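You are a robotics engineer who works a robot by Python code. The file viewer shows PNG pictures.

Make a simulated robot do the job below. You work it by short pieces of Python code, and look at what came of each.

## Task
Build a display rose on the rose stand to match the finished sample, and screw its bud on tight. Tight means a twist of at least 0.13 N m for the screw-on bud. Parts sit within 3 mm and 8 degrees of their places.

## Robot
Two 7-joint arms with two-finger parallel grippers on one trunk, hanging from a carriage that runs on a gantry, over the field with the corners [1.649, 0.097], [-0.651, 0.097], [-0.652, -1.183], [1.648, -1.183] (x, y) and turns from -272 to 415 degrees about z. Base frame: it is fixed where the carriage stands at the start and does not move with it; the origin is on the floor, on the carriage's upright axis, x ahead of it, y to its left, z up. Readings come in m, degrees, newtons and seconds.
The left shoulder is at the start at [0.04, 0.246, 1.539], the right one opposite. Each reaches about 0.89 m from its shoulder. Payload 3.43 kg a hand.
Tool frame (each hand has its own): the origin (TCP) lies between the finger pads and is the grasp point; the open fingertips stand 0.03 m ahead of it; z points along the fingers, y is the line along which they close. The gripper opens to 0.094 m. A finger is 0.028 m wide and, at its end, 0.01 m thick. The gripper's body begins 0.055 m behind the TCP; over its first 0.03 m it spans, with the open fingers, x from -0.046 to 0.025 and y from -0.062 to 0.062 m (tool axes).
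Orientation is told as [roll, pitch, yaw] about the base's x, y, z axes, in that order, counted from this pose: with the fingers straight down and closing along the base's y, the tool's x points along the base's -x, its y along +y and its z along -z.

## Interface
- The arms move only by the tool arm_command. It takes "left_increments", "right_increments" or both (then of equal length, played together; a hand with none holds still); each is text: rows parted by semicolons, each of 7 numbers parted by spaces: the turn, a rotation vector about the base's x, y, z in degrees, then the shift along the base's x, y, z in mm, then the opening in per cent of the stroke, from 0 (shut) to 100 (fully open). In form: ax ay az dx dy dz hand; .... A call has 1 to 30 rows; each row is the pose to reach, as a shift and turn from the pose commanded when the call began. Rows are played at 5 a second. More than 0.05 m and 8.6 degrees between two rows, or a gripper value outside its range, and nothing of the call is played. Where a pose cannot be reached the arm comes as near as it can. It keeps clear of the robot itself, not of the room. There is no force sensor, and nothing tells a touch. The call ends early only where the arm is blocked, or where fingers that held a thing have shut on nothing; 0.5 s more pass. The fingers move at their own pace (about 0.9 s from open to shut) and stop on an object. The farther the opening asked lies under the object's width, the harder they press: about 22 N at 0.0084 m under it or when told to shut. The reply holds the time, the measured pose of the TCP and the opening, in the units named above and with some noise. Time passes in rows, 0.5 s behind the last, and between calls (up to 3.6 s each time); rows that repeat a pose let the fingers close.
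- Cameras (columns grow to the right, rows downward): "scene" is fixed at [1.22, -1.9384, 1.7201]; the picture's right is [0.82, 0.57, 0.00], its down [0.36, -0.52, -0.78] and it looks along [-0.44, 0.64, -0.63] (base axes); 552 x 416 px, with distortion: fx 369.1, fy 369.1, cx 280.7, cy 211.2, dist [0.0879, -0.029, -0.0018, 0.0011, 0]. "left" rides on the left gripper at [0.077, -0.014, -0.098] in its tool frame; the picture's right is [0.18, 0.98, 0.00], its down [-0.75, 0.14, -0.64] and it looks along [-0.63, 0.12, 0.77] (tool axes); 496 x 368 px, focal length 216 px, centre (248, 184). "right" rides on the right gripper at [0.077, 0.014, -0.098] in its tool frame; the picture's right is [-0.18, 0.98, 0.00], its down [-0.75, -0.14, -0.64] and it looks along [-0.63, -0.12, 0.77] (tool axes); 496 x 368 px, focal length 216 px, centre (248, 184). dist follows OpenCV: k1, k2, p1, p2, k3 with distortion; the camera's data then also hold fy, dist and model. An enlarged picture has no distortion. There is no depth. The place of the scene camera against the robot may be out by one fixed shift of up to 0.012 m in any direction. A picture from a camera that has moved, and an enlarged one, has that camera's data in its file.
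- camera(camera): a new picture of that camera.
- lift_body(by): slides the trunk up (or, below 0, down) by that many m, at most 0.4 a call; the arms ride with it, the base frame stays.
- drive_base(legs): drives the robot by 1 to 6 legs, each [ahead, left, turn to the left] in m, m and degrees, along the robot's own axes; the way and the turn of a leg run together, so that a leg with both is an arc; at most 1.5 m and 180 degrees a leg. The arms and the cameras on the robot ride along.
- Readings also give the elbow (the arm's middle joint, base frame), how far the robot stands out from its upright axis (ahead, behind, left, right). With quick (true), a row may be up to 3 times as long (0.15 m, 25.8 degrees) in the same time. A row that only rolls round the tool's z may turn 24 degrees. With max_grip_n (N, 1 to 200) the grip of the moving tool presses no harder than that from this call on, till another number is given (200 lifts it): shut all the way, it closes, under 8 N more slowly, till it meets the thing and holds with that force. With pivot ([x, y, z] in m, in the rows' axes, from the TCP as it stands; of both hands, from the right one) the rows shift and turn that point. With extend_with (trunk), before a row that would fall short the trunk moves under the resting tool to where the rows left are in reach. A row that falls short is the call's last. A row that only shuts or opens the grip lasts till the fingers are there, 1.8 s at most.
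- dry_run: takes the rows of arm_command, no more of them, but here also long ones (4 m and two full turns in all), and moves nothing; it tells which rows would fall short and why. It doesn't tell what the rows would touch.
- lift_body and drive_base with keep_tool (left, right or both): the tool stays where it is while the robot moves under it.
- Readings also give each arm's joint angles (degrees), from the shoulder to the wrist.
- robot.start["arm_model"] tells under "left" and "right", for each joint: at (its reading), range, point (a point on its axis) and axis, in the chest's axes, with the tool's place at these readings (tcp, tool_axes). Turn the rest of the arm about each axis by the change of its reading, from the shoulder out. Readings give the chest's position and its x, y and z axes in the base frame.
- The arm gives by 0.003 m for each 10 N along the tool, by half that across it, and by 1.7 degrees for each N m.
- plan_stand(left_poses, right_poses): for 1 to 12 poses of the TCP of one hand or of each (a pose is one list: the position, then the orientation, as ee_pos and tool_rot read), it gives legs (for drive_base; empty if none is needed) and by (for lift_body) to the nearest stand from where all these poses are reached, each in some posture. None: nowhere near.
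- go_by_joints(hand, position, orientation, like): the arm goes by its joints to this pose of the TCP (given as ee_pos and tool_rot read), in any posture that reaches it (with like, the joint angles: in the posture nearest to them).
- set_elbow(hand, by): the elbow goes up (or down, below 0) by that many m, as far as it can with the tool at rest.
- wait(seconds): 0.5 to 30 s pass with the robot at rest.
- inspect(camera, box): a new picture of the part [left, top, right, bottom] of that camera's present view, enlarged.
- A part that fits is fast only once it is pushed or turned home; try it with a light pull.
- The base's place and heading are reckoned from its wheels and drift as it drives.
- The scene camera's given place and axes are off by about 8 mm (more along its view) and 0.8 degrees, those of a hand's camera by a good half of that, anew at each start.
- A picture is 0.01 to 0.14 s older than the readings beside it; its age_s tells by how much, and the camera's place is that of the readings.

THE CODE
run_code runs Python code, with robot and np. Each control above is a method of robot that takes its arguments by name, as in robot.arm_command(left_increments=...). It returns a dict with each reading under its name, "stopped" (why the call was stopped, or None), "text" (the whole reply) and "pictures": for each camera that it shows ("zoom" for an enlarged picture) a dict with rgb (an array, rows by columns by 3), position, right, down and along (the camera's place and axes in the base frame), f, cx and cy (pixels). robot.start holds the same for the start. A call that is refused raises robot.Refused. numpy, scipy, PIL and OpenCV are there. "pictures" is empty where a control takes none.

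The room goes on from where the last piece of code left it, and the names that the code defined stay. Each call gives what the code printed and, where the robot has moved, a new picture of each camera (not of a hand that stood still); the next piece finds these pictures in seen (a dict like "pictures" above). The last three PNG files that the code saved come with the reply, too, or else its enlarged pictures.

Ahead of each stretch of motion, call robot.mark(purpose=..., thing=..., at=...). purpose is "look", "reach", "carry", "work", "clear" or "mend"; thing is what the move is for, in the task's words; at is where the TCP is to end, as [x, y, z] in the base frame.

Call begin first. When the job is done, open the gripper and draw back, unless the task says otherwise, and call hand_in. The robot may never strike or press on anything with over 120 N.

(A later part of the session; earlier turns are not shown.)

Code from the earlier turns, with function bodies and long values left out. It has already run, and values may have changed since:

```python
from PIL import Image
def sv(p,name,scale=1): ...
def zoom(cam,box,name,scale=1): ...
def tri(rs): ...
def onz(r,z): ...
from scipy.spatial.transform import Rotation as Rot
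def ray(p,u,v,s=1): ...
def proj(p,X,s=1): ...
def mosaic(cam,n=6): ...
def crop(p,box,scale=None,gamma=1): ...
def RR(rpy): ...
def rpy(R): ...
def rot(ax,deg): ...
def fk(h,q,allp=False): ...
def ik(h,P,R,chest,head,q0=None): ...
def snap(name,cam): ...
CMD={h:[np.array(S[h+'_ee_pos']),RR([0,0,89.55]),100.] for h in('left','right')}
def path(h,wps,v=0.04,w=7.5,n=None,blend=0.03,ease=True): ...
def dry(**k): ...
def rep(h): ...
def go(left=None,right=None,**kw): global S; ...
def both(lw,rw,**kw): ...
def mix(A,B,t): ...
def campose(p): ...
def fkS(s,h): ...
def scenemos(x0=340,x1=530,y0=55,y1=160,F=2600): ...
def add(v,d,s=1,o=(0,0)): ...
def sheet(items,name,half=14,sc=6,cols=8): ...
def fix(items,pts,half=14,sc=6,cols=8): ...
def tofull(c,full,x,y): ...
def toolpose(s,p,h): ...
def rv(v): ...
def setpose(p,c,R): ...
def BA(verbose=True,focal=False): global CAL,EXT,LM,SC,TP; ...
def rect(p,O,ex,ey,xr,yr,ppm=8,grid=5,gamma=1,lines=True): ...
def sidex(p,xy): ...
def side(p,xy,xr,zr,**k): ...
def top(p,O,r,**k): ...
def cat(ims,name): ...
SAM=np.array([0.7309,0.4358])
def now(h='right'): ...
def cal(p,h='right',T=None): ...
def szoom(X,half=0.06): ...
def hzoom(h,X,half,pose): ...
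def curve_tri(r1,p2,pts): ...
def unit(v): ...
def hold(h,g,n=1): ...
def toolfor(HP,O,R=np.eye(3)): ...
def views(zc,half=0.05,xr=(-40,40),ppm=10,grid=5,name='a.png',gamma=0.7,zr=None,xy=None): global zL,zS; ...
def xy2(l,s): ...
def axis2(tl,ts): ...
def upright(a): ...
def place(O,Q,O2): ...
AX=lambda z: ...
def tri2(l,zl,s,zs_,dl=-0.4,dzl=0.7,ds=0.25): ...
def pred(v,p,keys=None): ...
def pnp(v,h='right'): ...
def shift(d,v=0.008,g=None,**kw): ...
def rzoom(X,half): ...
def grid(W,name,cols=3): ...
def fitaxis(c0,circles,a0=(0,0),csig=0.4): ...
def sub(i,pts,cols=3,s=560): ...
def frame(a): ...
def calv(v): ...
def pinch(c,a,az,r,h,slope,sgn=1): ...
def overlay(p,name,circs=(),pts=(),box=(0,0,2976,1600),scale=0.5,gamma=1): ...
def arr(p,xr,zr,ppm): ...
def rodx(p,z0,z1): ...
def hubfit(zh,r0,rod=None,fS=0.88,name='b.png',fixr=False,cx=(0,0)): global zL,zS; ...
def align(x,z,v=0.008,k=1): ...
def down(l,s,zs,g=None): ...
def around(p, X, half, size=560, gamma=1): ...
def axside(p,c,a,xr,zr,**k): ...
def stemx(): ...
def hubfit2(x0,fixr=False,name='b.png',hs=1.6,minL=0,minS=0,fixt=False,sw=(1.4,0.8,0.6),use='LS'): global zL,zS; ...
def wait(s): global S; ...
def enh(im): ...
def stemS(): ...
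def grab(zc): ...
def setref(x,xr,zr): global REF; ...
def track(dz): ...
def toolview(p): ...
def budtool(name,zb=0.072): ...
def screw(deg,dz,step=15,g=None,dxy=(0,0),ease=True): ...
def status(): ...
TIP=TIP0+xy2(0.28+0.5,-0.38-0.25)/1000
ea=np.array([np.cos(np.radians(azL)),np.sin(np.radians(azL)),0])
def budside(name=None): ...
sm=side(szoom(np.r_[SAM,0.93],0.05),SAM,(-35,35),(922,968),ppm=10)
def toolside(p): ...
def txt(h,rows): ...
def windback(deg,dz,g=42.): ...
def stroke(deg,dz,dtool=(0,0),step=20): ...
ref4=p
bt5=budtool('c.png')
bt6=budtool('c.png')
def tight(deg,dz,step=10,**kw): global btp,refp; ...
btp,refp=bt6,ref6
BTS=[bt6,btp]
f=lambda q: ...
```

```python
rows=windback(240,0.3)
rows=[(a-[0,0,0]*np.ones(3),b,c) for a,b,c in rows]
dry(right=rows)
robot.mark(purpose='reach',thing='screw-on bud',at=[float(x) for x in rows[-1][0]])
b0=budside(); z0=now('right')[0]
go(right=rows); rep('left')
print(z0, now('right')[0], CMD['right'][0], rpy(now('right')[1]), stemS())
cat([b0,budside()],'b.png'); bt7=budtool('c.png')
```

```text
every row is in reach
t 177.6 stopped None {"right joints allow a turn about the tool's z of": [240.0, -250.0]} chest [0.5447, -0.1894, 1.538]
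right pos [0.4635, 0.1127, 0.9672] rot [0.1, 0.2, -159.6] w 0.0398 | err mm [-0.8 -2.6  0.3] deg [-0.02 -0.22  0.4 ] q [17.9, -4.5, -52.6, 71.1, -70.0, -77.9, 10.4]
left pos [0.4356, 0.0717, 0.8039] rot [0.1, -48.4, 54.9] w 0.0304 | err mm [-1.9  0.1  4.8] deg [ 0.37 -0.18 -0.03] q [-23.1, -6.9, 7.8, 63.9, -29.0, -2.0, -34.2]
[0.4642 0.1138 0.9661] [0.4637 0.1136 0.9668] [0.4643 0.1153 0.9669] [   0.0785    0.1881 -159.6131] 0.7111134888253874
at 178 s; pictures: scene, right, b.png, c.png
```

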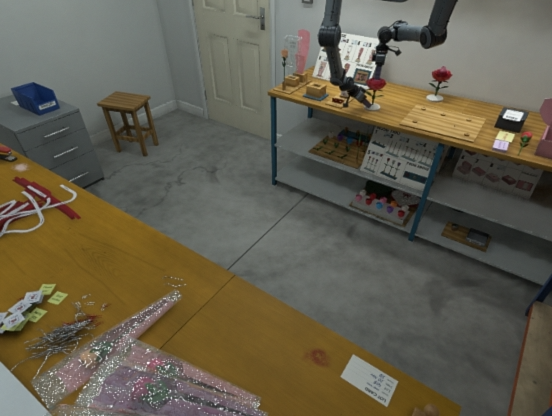

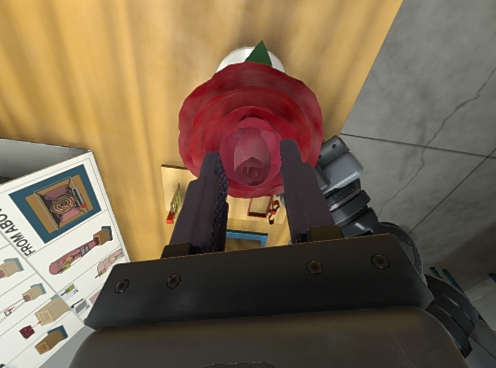

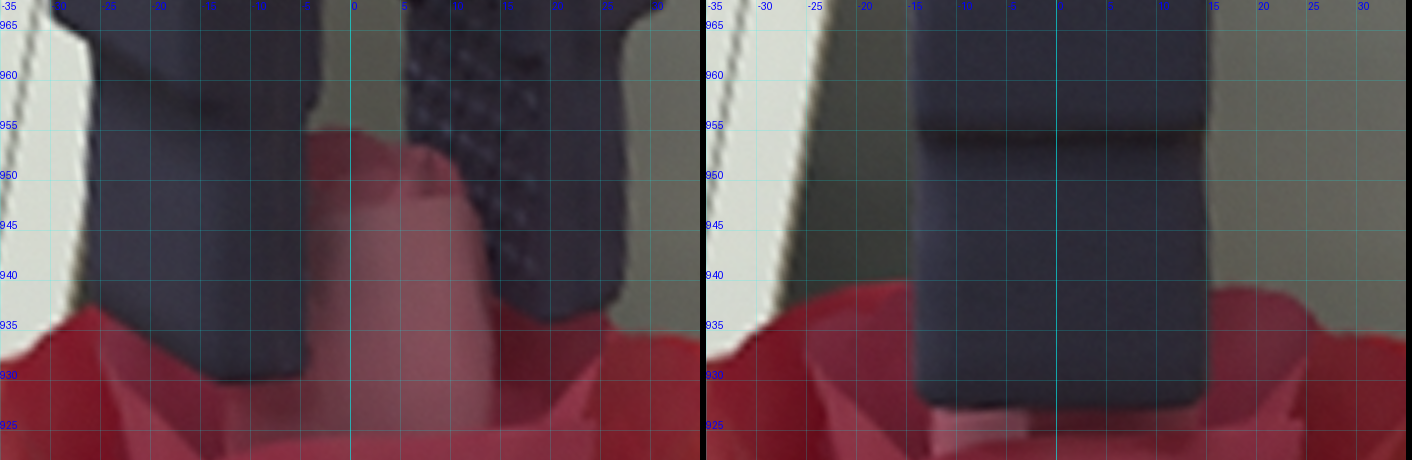

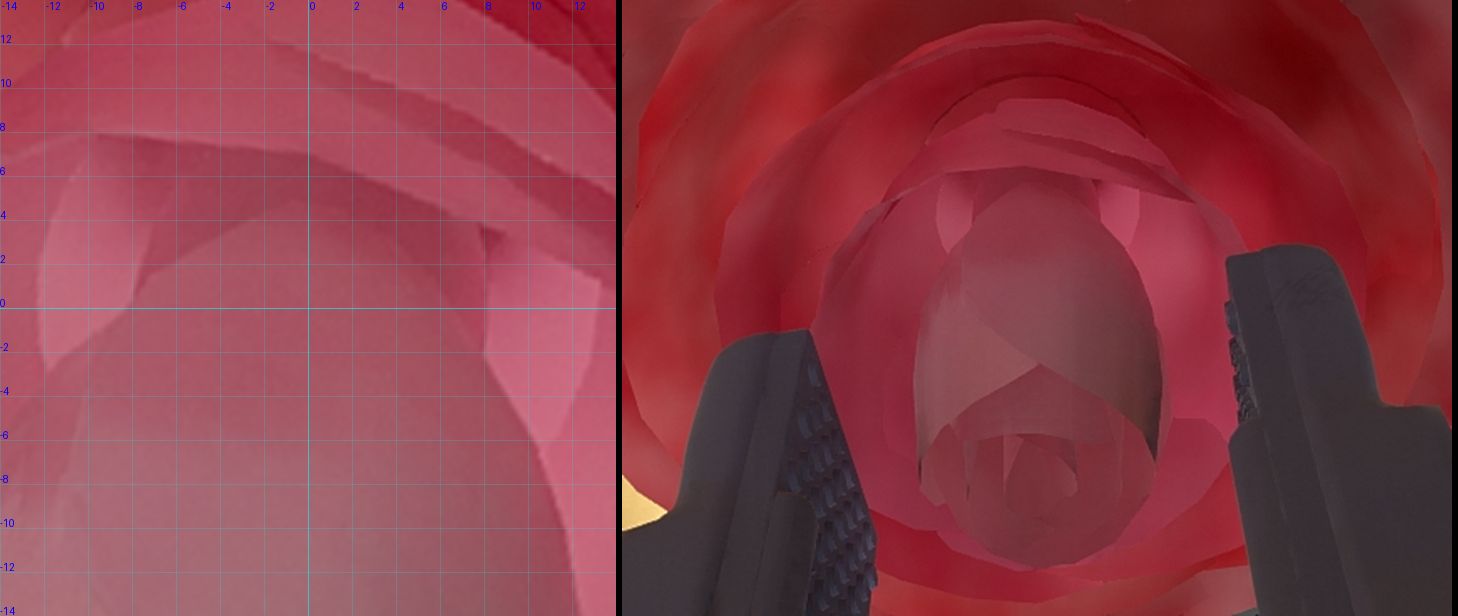

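```python
def check():
    global btp,refp
    rep('left'); print(now('right')[0], CMD['right'][0], rpy(now('right')[1]), rpy(CMD['right'][1]), stemS())
    b=hzoom('right',[0,0,0.05],0.035,EXT['right']); p=szoom(AX(0.85),0.12)
    f=lambda q: Image.fromarray(q['rgb']).resize((830,616),Image.LANCZOS).crop((100,0,730,616))
    g=lambda q: Image.fromarray(q['rgb']).resize((1104,832),Image.LANCZOS).crop((300,0,850,780))
    cat([f(btp),f(b)],'c.png'); cat([g(refp),g(p)],'a.png'); btp,refp=b,p; BTS.append(b); REFS.append(p)
btp=bt7; REFS=[refp]
rows=stroke(45,-0.25,(0,0),step=12)[1:]
robot.mark(purpose='work',thing='screw-on bud',at=[float(x) for x in rows[-1][0]])
go(right=rows,max_grip_n=10); check()
```

```text
t 180.3 stopped None {"right joints allow a turn about the tool's z of": [190.0, -300.0]} chest [0.5447, -0.1895, 1.538]
right pos [0.4637, 0.1132, 0.9672] rot [0.0, 0.2, 155.1] w 0.0259 | err mm [-0.6 -2.1  0.5] deg [-0.08 -0.18  0.1 ] q [10.1, -4.7, -46.7, 76.4, -51.5, -84.8, 32.5]
left pos [0.4356, 0.0717, 0.8039] rot [0.1, -48.4, 54.9] w 0.0304 | err mm [-1.9  0.1  4.8] deg [ 0.37 -0.18 -0.03] q [-23.1, -6.9, 7.8, 63.8, -29.0, -2.0, -34.3]
[0.4638 0.1142 0.9669] [0.4643 0.1153 0.9667] [ -0.0338   0.1404 155.0686] [  0.   0. 155.] 0.7312492929112304
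at 180 s; pictures: scene, right, c.png, a.png
```

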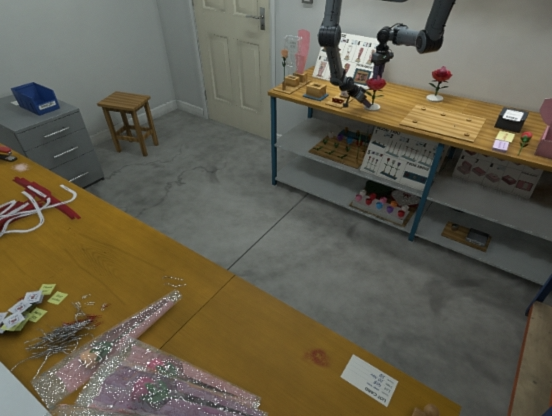

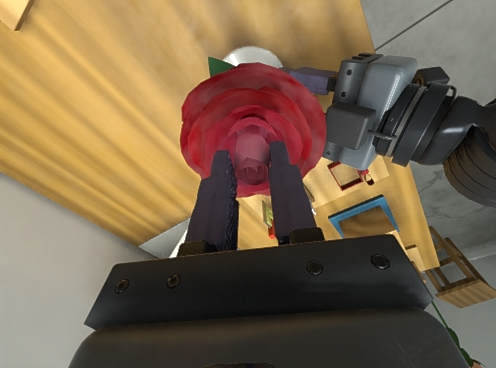

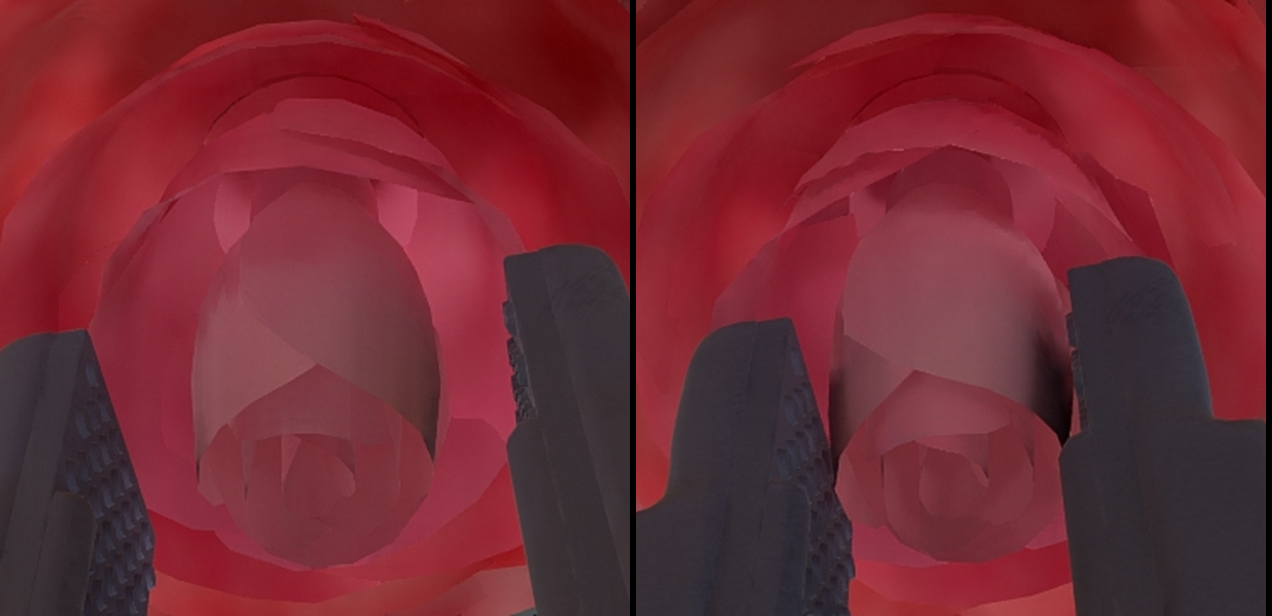

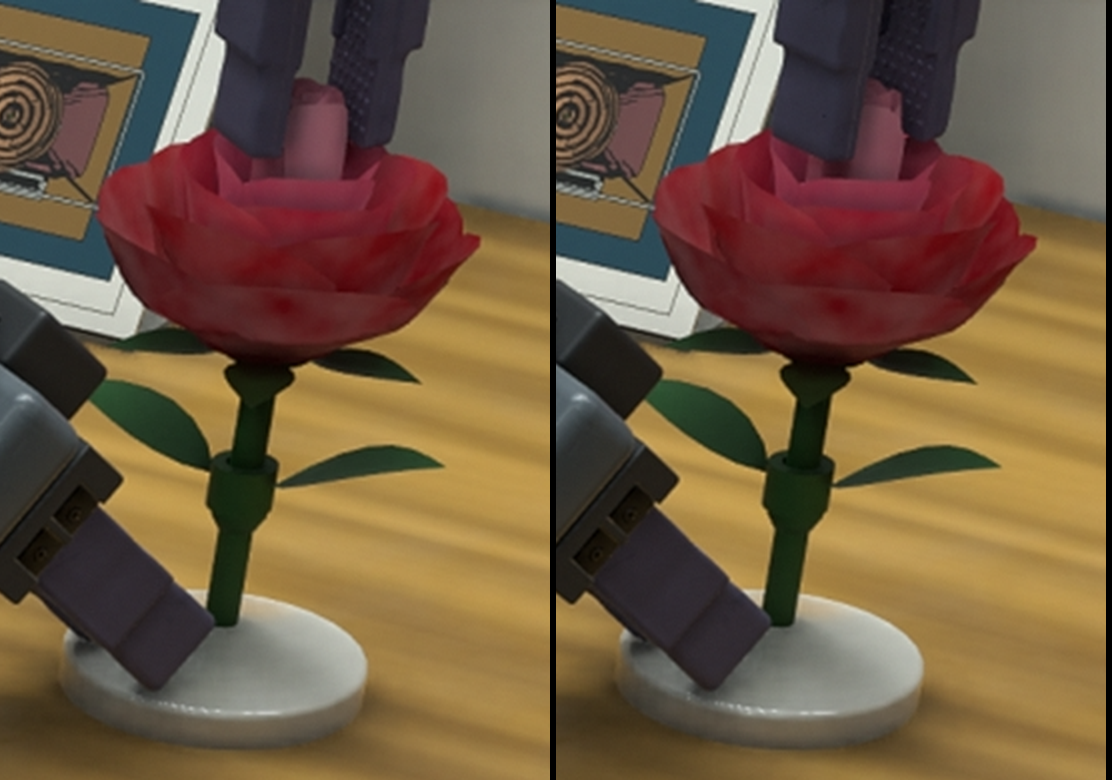

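```python
snap('R28','right')
rows=hold('right',0.)+screw(24,0,step=6)
robot.mark(purpose='work',thing='screw-on bud',at=[float(x) for x in rows[-1][0]])
go(right=rows,max_grip_n=16); snap('R29','right'); check()
```

```text
t 181.8 stopped None {"right joints allow a turn about the tool's z of": [170.0, -320.0]} chest [0.5447, -0.1894, 1.538]
right pos [0.4635, 0.1139, 0.9678] rot [-0.2, 0.1, 131.4] w 0.0261 | err mm [-0.8 -1.4  1.1] deg [ 0.06 -0.22  0.4 ] q [7.6, -4.4, -46.7, 78.6, -39.7, -86.2, 44.4]
left pos [0.4356, 0.0717, 0.8039] rot [0.0, -48.5, 54.9] w 0.0305 | err mm [-1.9  0.1  4.8] deg [ 0.41 -0.29 -0.1 ] q [-23.1, -6.9, 7.8, 63.8, -29.1, -2.1, -34.2]
[0.4637 0.1147 0.9671] [0.4643 0.1153 0.9667] [ -0.1237   0.0705 131.4846] [  0.   0. 131.] 1.0654857634491002
at 182 s; pictures: scene, right, c.png, a.png
```

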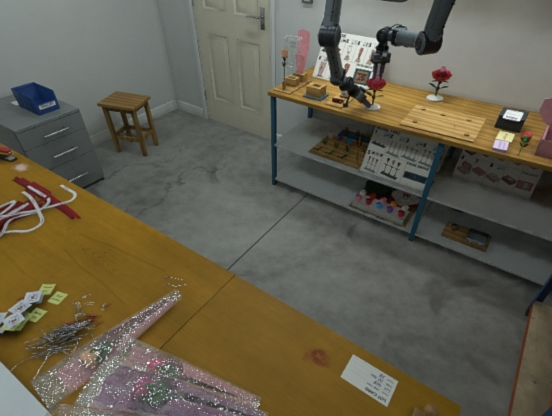

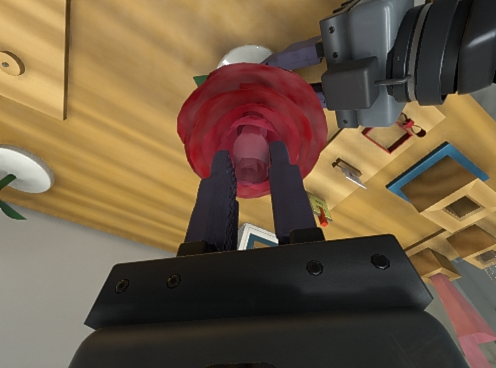

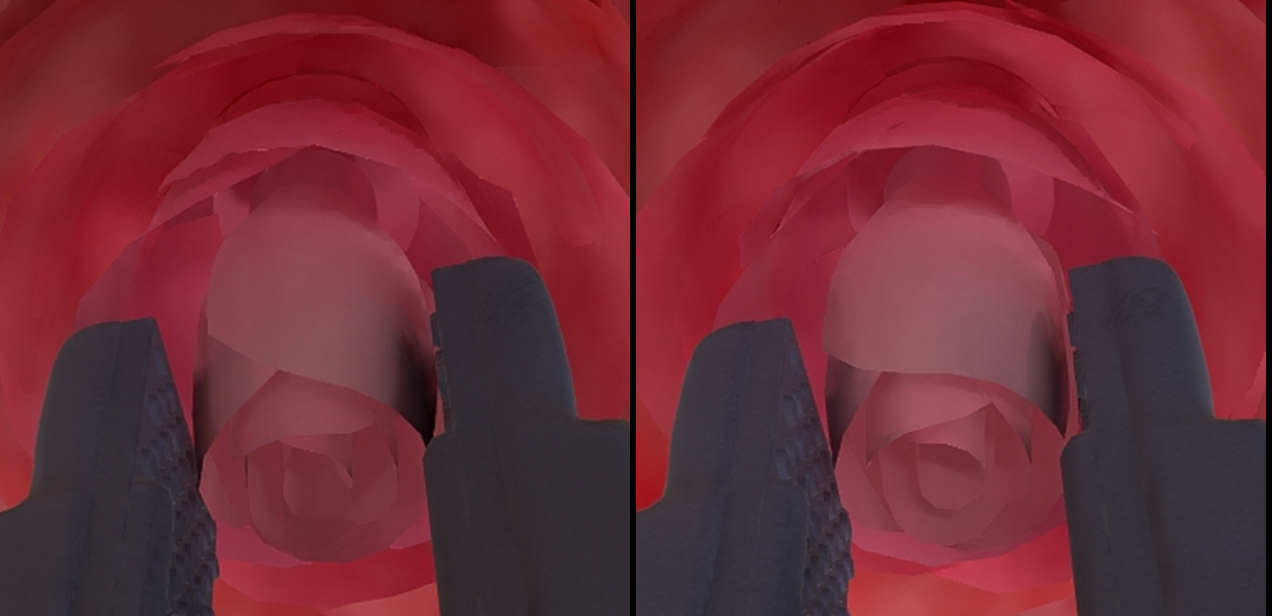

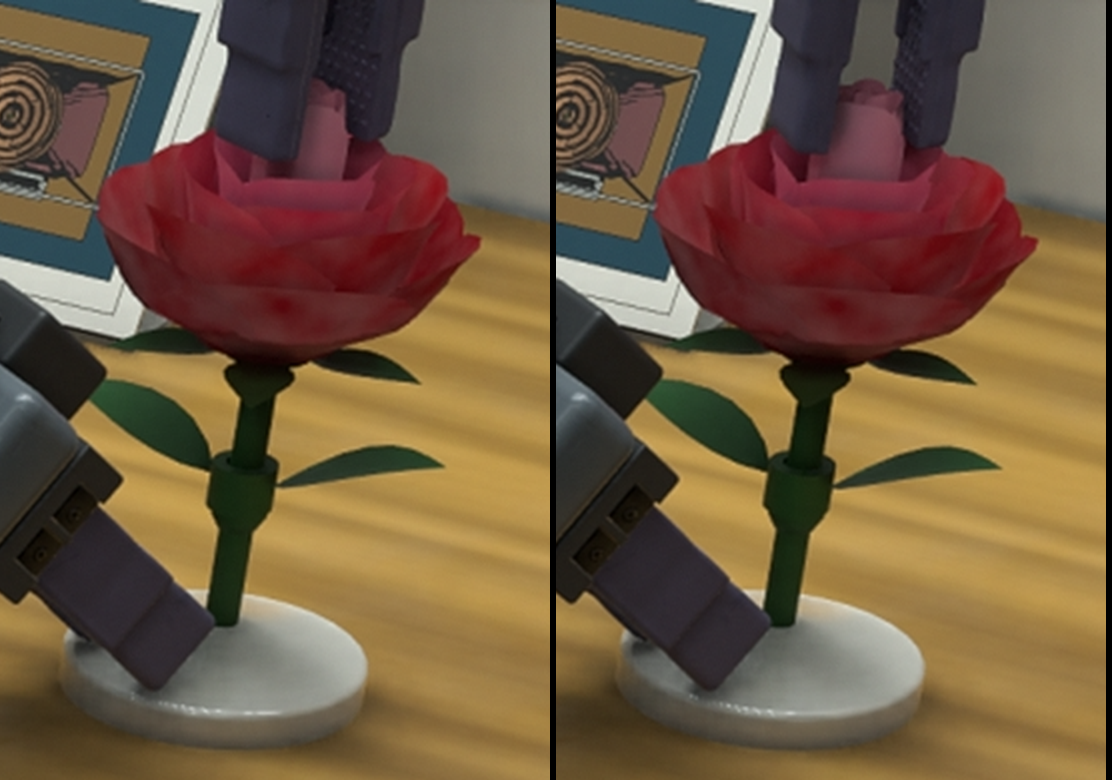

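```python
robot.mark(purpose='clear',thing='screw-on bud',at=[float(x) for x in CMD['right'][0]])
sA=budside()
go(right=hold('right',45.)); snap('R30','right'); check()
cat([sA,budside()],'b.png')
```

```text
t 182.5 stopped None {"right joints allow a turn about the tool's z of": [170.0, -320.0]} chest [0.5447, -0.1894, 1.538]
right pos [0.4641, 0.1148, 0.9666] rot [-0.1, 0.0, 131.0] w 0.0417 | err mm [-0.2 -0.5 -0.1] deg [ 0.07 -0.08 -0.  ] q [7.5, -4.3, -46.8, 78.8, -39.4, -86.3, 44.7]
left pos [0.4356, 0.0718, 0.8039] rot [0.0, -48.5, 54.9] w 0.0305 | err mm [-1.9  0.2  4.8] deg [ 0.41 -0.29 -0.1 ] q [-23.1, -6.9, 7.8, 63.8, -29.1, -2.1, -34.2]
[0.4639 0.115  0.9665] [0.4643 0.1153 0.9667] [ -0.1785   0.0204 130.966 ] [  0.   0. 131.] 1.0757566469572573
at 183 s; pictures: scene, right, c.png, a.png, b.png
```

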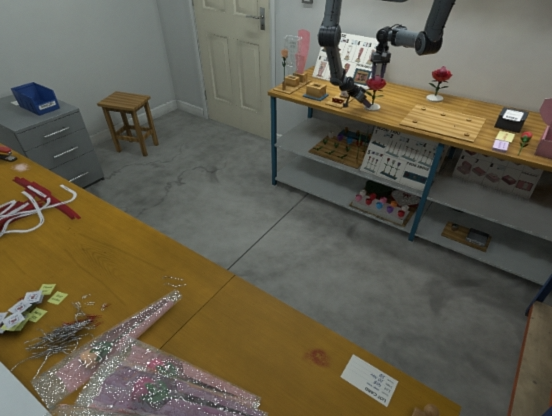

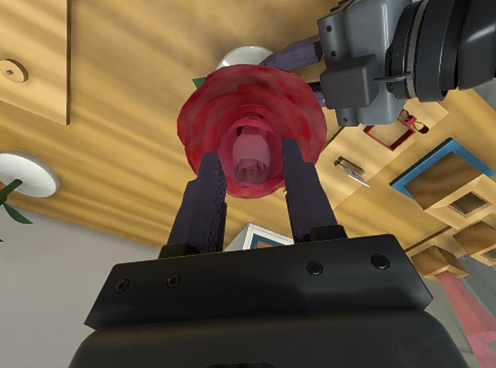

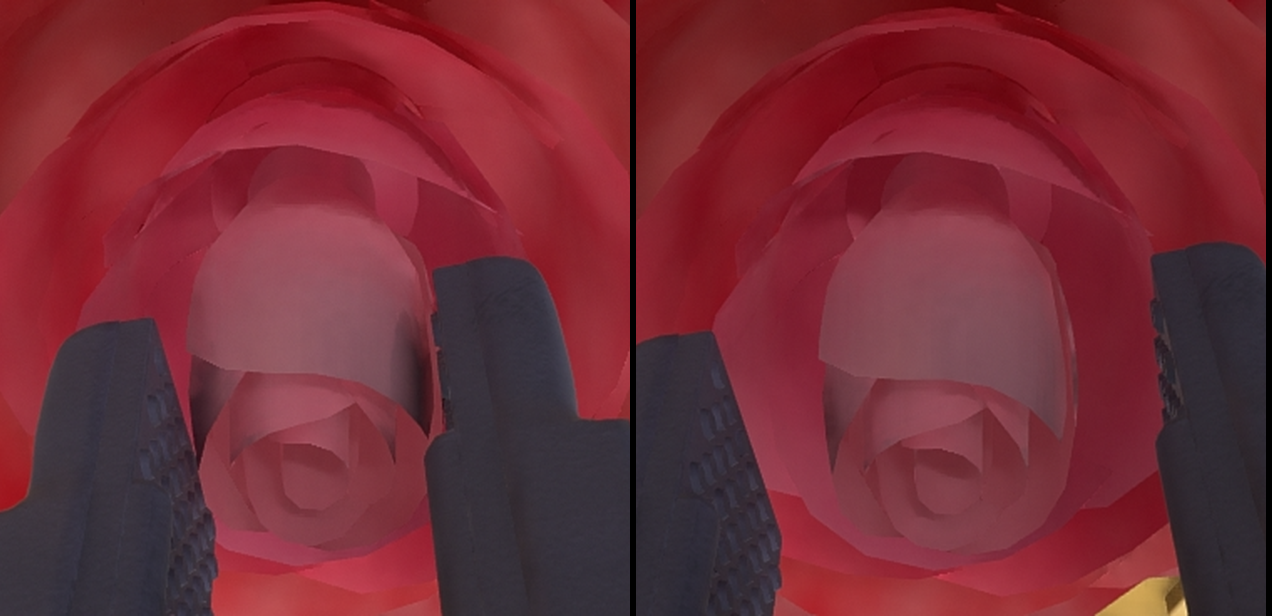

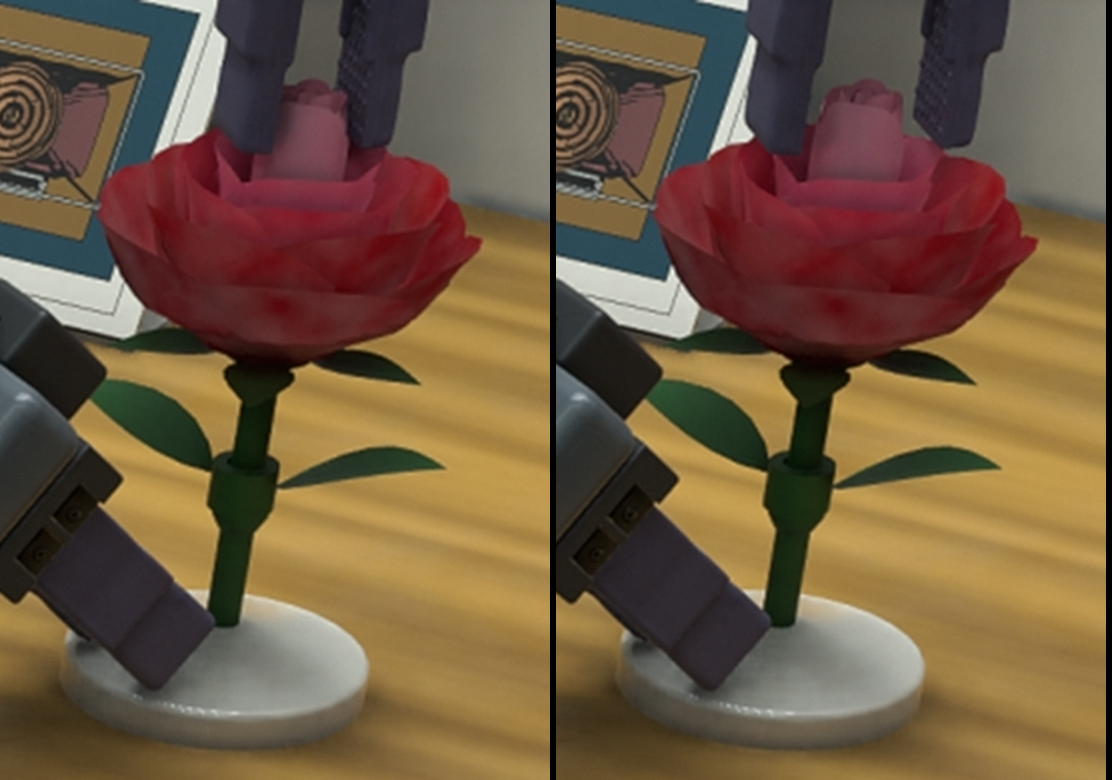

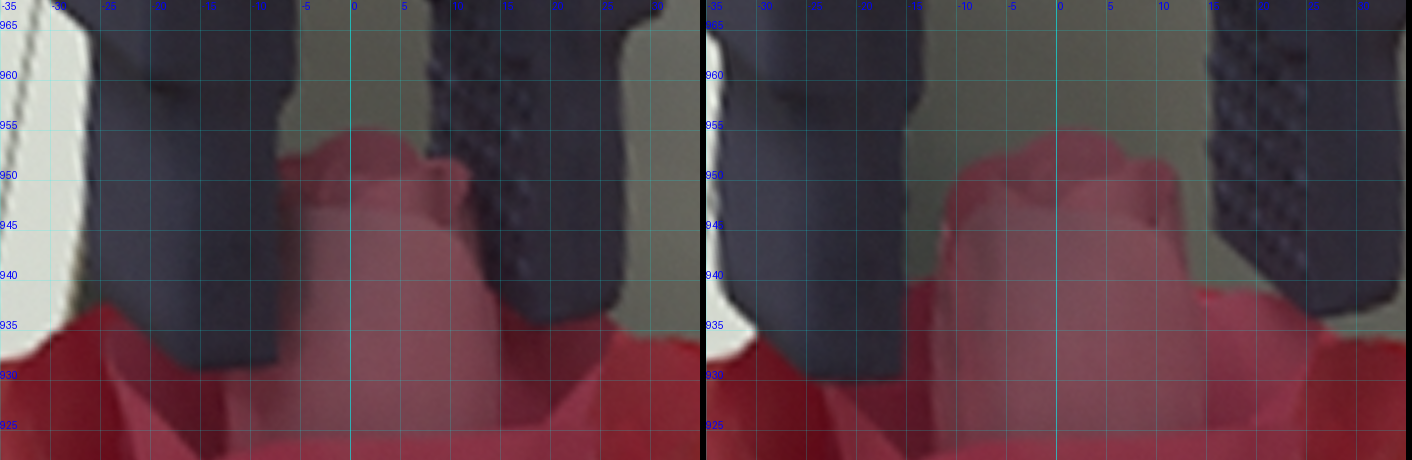

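```python
import cv2
from scipy.optimize import least_squares
A_,B_=calv('R29'),calv('R30')
print(A_['rgb'].shape,A_['f'])
gray=lambda q: cv2.createCLAHE(2.0,(8,8)).apply(cv2.cvtColor(q['rgb'],cv2.COLOR_RGB2GRAY))
ga,gb=gray(A_),gray(B_); sc_=ga.shape[1]/496
mask_=np.zeros_like(ga)
for x0,y0,x1,y1 in((0,0,170,200),(330,135,496,235),(440,100,496,135)):
    mask_[int(y0*sc_):int(y1*sc_),int(x0*sc_):int(x1*sc_)]=255
pa=cv2.goodFeaturesToTrack(cv2.GaussianBlur(ga,(0,0),1.5),300,0.02,15,mask=mask_,blockSize=9)
pb,st_,_=cv2.calcOpticalFlowPyrLK(ga,gb,pa,None,winSize=(41,41),maxLevel=4)
pa,pb=pa[st_[:,0]==1,0],pb[st_[:,0]==1,0]
c_,Rc_=campose(A_)
d_=np.c_[(pa[:,0]-A_['cx'])/A_['f'],(pa[:,1]-A_['cy'])/A_['f'],np.ones(len(pa))]@Rc_.T
X_=c_+d_*((0.772-c_[2])/d_[:,2])[:,None]
def res_(x):
    Y=(X_-c_-x[3:]/1000)@(Rot.from_rotvec(np.radians(x[:3])).as_matrix()@Rc_)
    return (Y[:,:2]/Y[:,2:]*A_['f']+[A_['cx'],A_['cy']]-pb).ravel()
sol_=least_squares(res_,np.zeros(6),loss='soft_l1',f_scale=0.5); print(len(pa),sol_.x,np.median(np.abs(sol_.fun)))
B2=setpose(dict(B_),c_+sol_.x[3:]/1000,Rot.from_rotvec(np.radians(sol_.x[:3])).as_matrix()@Rc_)
ctr=[0.4640,0.1145,0.950]
cat([rect(q,ctr,[1,0,0],[0,1,0],(-22,22),(-22,22),ppm=16,grid=4,gamma=.7) for q in (A_,B2)],'b.png')
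```

```text
(2208, 2976, 3) 1296.1
101 [-0.0183  0.0165 -1.4483 -1.4425 -1.9597  0.1839] 0.7199079877191252
at 183 s; pictures: b.png
```

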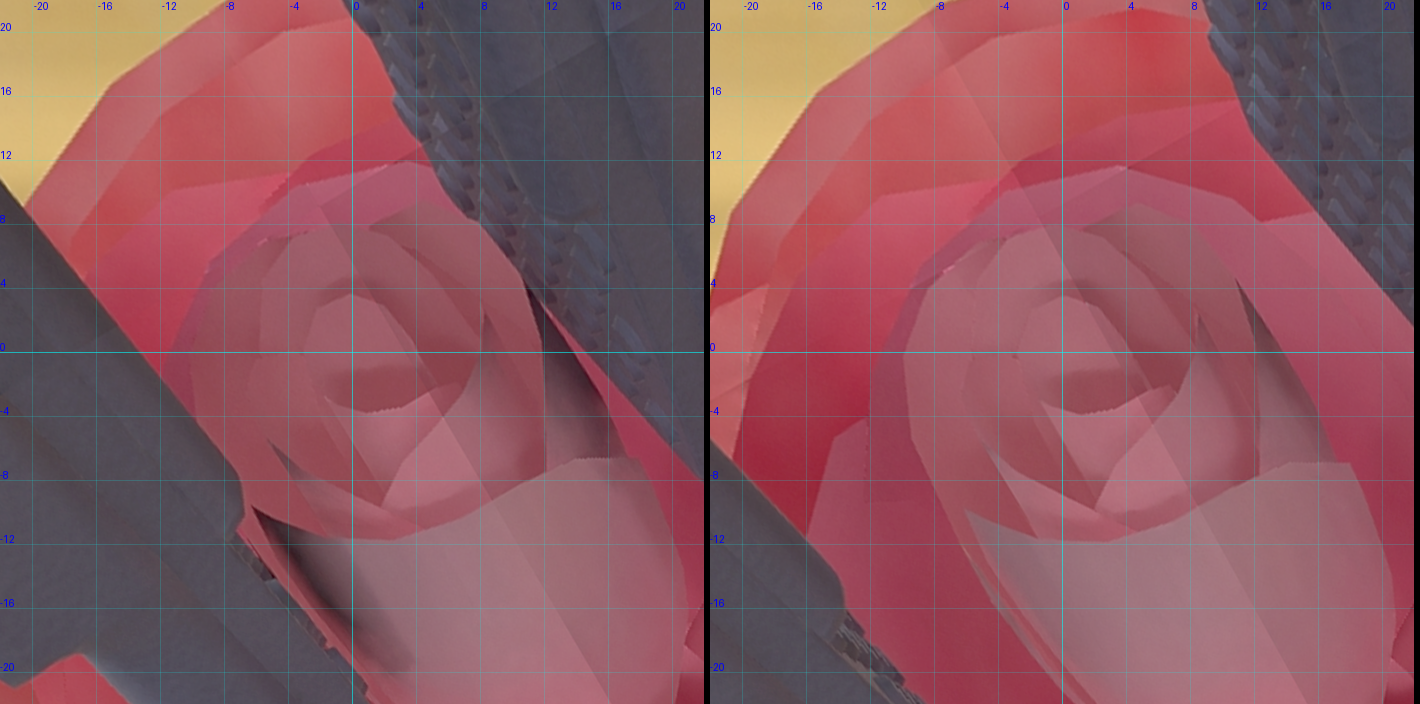

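```python
PL_=CMD['left'][0].copy(); PR_=CMD['right'][0].copy()
wl=[(PL_+[0,0,0.010]-ea*0.001,None,None),(PL_+[0,0,0.018]-ea*0.05,None,None),(PL_+[0,0,0.08]-ea*0.12,None,80.)]
wr=[(PR_+[0,0,0.055],None,60.),(PR_+[0.06,-0.07,0.10],None,80.)]
rl=[(PL_+[0,0,0.005]-ea*0.001,CMD['left'][1],32.),(PL_+[0,0,0.010]-ea*0.003,CMD['left'][1],32.)]
old=list(CMD['left']); CMD['left']=list(rl[-1]); rl+=path('left',wl[1:],n=8,blend=0.02); CMD['left']=old
rr=path('right',wr,n=10,blend=0.02)
print(txt('left',rl)); print(txt('right',rr))
r=dry(left=rl,right=rr)
if 'every row is in reach' in r['text']:
    robot.mark(purpose='clear',thing='display rose',at=[float(x) for x in rr[-1][0]])
    go(left=rl,right=rr)
    p=szoom(AX(0.85),0.12); q=szoom(np.r_[SAM,0.85],0.12)
    g=lambda q: Image.fromarray(q['rgb']).resize((1104,832),Image.LANCZOS).crop((300,0,850,780))
    cat([g(refp),g(p),g(q)],'a.png')
    cat([side(p,(0.4645,0.1140),(-75,75),(745,970),ppm=4,grid=10),side(q,SAM,(-75,75),(745,970),ppm=4,grid=10)],'b.png')
```

```text
0.000 0.000 0.000 -0.574 -0.819 5.000 32.000; 0.000 0.000 0.000 -1.721 -2.457 10.000 32.000; 0.000 0.000 -0.000 -6.705 -9.576 11.479 32.000; -0.000 0.000 -0.000 -16.674 -23.813 14.438 32.000; -0.000 0.000 -0.000 -28.390 -40.546 20.865 34.828; -0.000 0.000 -0.000 -38.503 -54.988 33.170 43.745; -0.000 0.000 -0.000 -47.980 -68.522 47.805 55.074; -0.000 0.000 -0.000 -57.457 -82.057 62.439 66.404; 0.000 0.000 -0.000 -65.038 -92.884 74.146 75.468; 0.000 0.000 0.000 -68.829 -98.298 80.000 80.000
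0.000 0.000 0.000 -0.000 -0.000 7.524 47.052; 0.000 0.000 0.000 0.000 0.000 22.571 51.156; 0.000 0.000 0.000 0.336 -0.392 41.056 56.240; 0.000 0.000 0.000 4.688 -5.469 55.659 60.783; 0.000 0.000 0.000 13.981 -16.311 65.485 64.660; 0.000 0.000 0.000 24.938 -29.094 73.703 68.313; 0.000 0.000 0.000 35.895 -41.877 81.921 71.965; 0.000 0.000 0.000 46.852 -54.660 90.139 75.617; 0.000 0.000 0.000 55.617 -64.887 96.713 78.539; 0.000 0.000 0.000 60.000 -70.000 100.000 80.000
every row is in reach
t 185.0 stopped None {"left joints allow a turn about the tool's z of": [200.0, -30.0], "right joints allow a turn about the tool's z of": [190.0, 0.0]} chest [0.5448, -0.1894, 1.5382]
left pos [0.368, -0.0256, 0.8815] rot [0.1, -47.9, 54.9] w 0.075 | err mm [-0.7  1.1  2.4] deg [-0.04  0.11 -0.03] q [-44.5, -4.6, 13.5, 89.9, -38.1, -4.6, -27.8]
right pos [0.5247, 0.045, 1.0661] rot [-0.2, -0.3, 131.0] w 0.0754 | err mm [ 0.4 -0.3 -0.6] deg [ 0.36  0.05 -0.  ] q [-15.2, -5.3, -33.7, 111.6, -48.9, -107.1, 38.0]
at 185 s; pictures: scene, right, left, a.png, b.png
```

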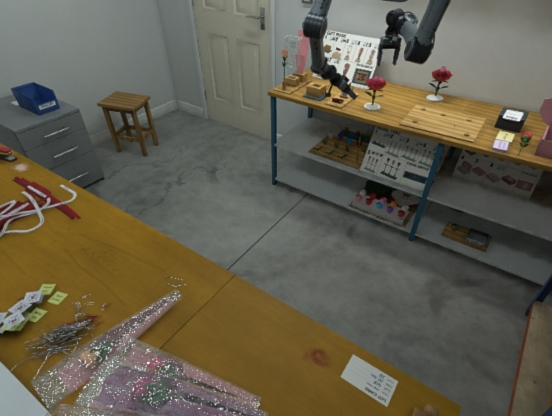

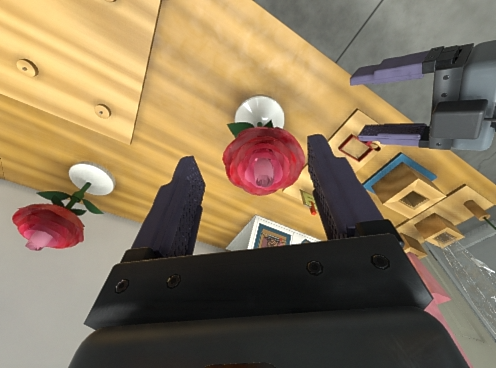

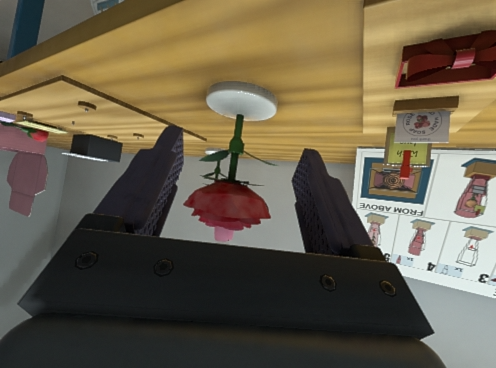

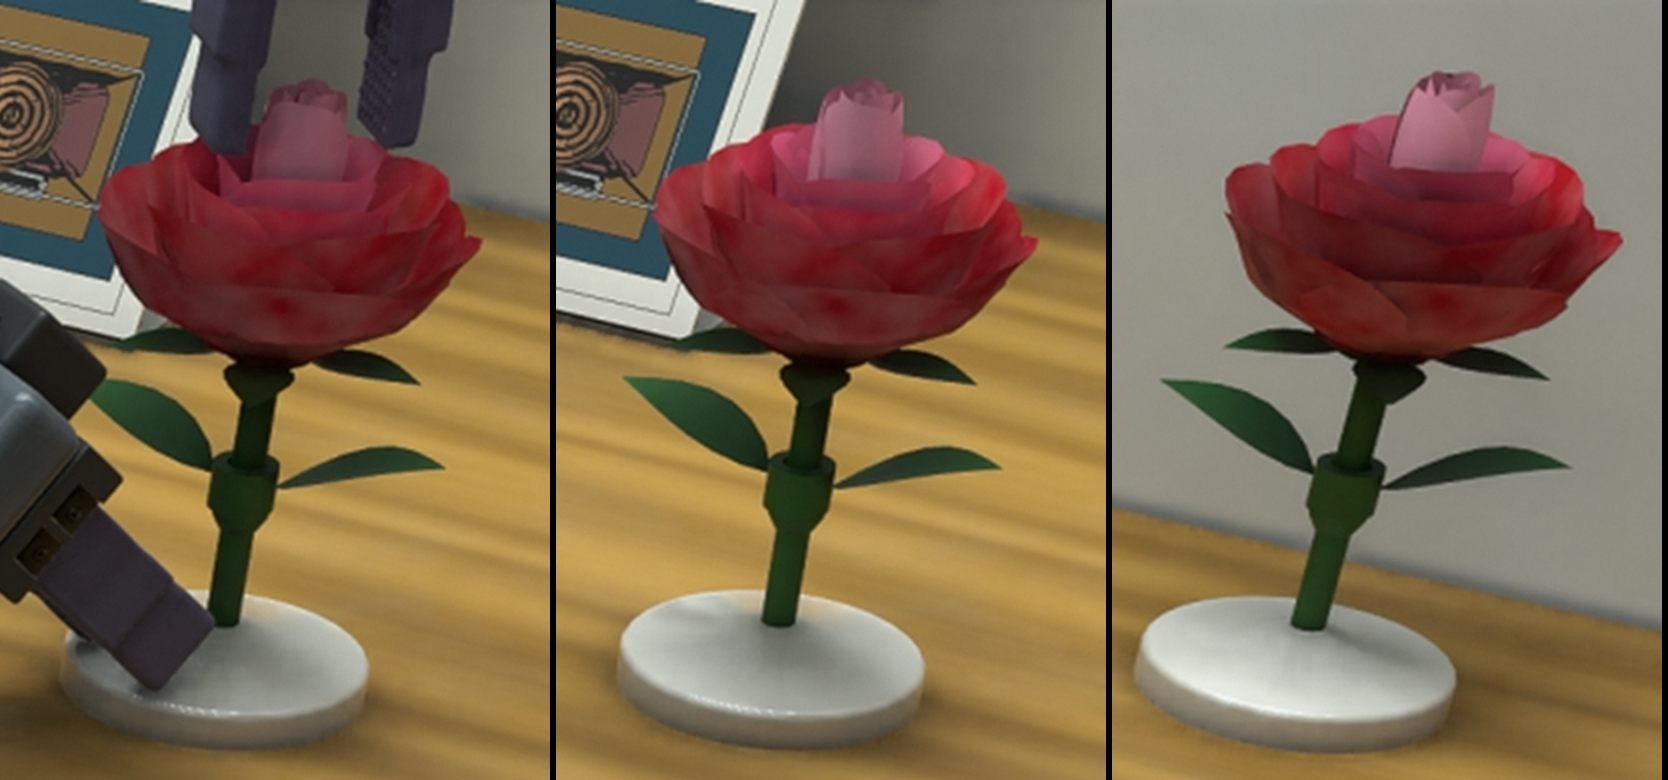

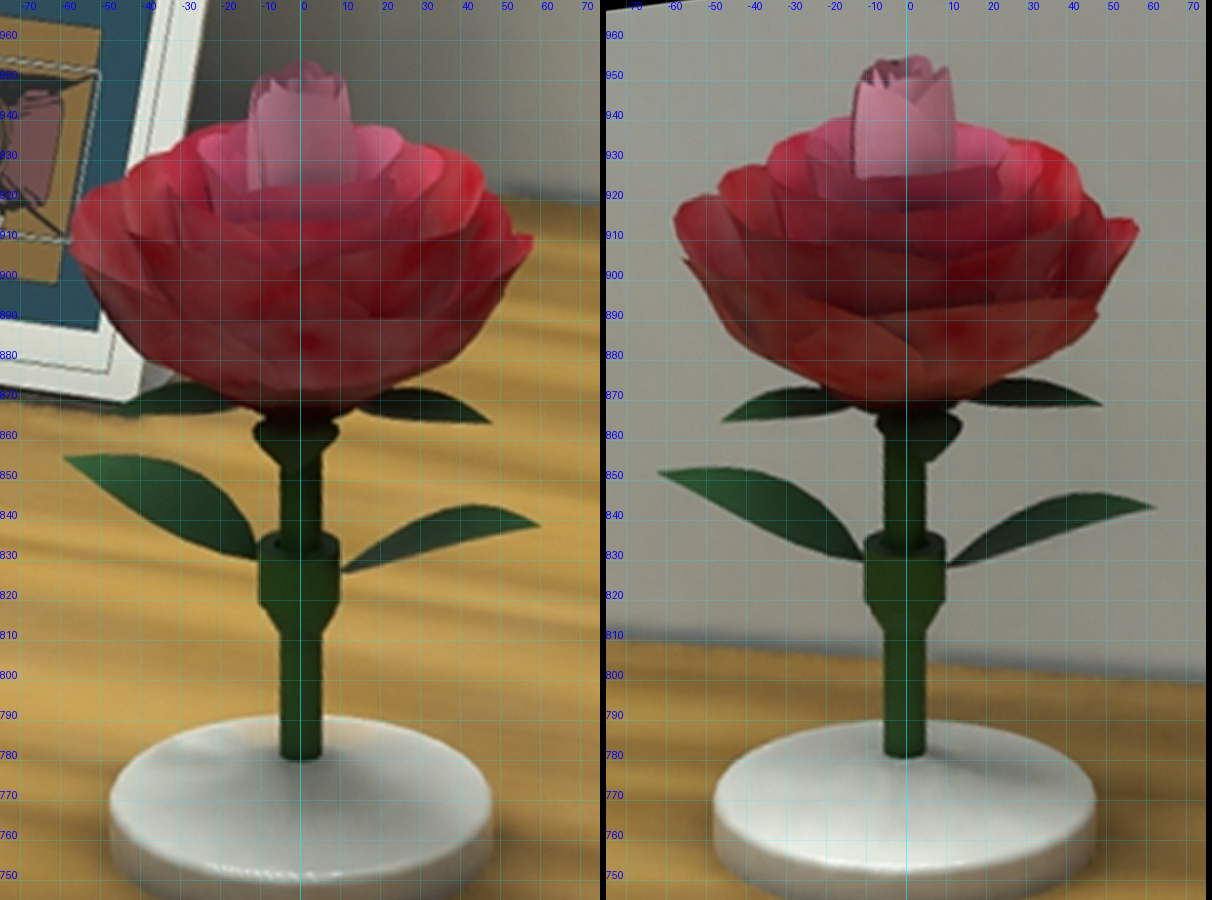

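```python
snap('R31','right'); snap('L5','left')
A_=calv('R31'); L_=calv('L5'); TF=(0.4645,0.1140)
cat([rect(A_,[TF[0],TF[1],0.8475],[1,0,0],[0,1,0],(-80,80),(-80,80),ppm=4,grid=10,gamma=.7),rect(A_,[SAM[0],SAM[1],0.8475],[1,0,0],[0,1,0],(-80,80),(-80,80),ppm=4,grid=10,gamma=.7)],'a.png')
cat([side(L_,TF,(-75,75),(750,970),ppm=4,grid=10,gamma=.7)],'b.png')
p=szoom(AX(0.85),0.09); q=szoom(np.r_[SAM,0.85],0.09)
cat([rect(p,[TF[0],TF[1],0.8475],[1,0,0],[0,1,0],(-80,80),(-80,80),ppm=4,grid=10,gamma=.7),rect(q,[SAM[0],SAM[1],0.8475],[1,0,0],[0,1,0],(-80,80),(-80,80),ppm=4,grid=10,gamma=.7)],'c.png')
```

```text
at 185 s; pictures: a.png, b.png, c.png
```

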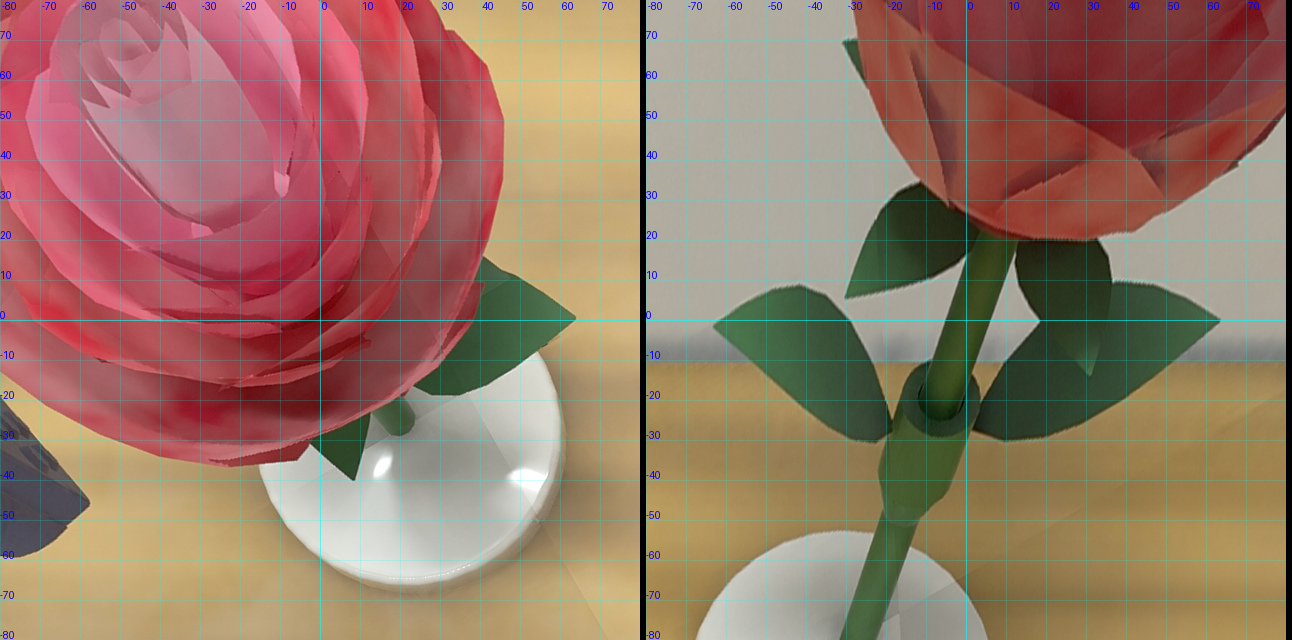

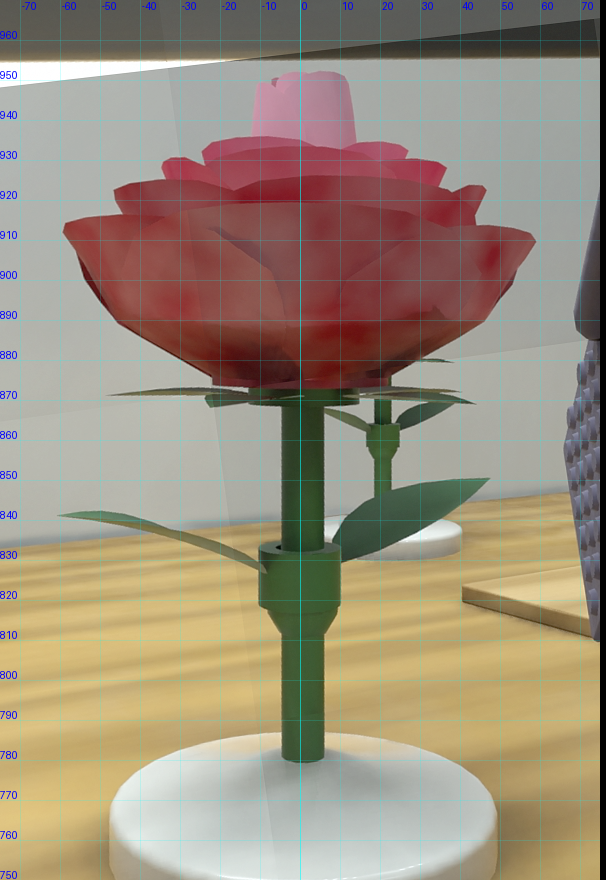

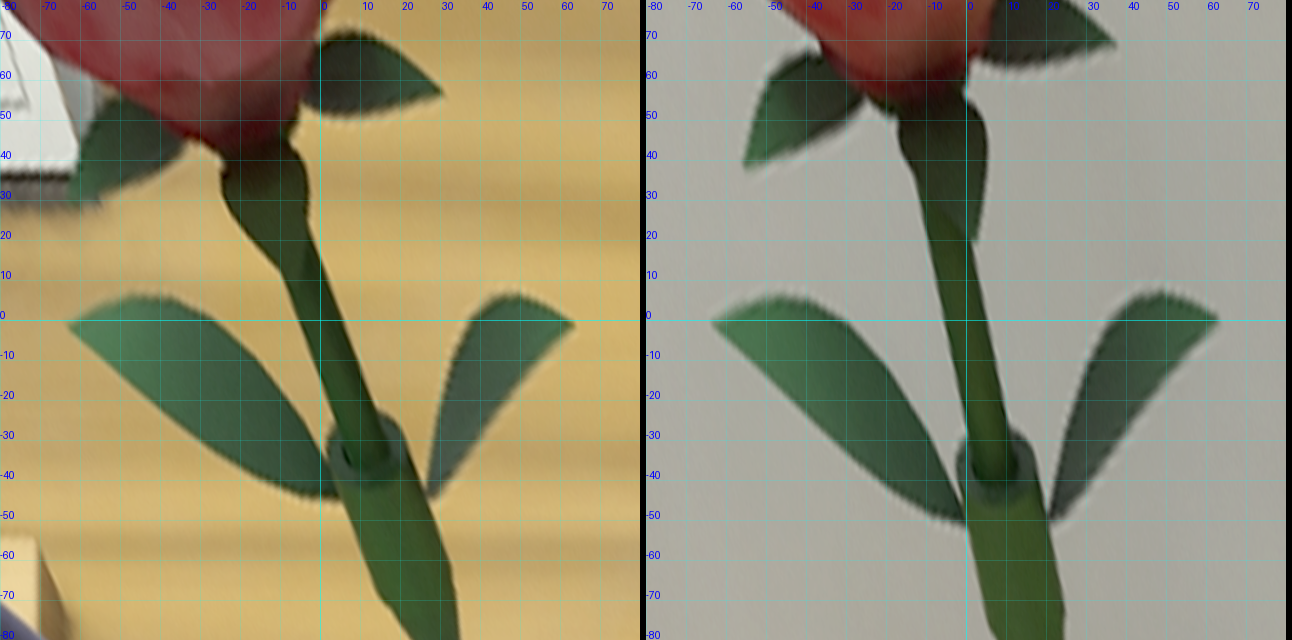

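Request:
hand_in()

```text
Handed in.
```

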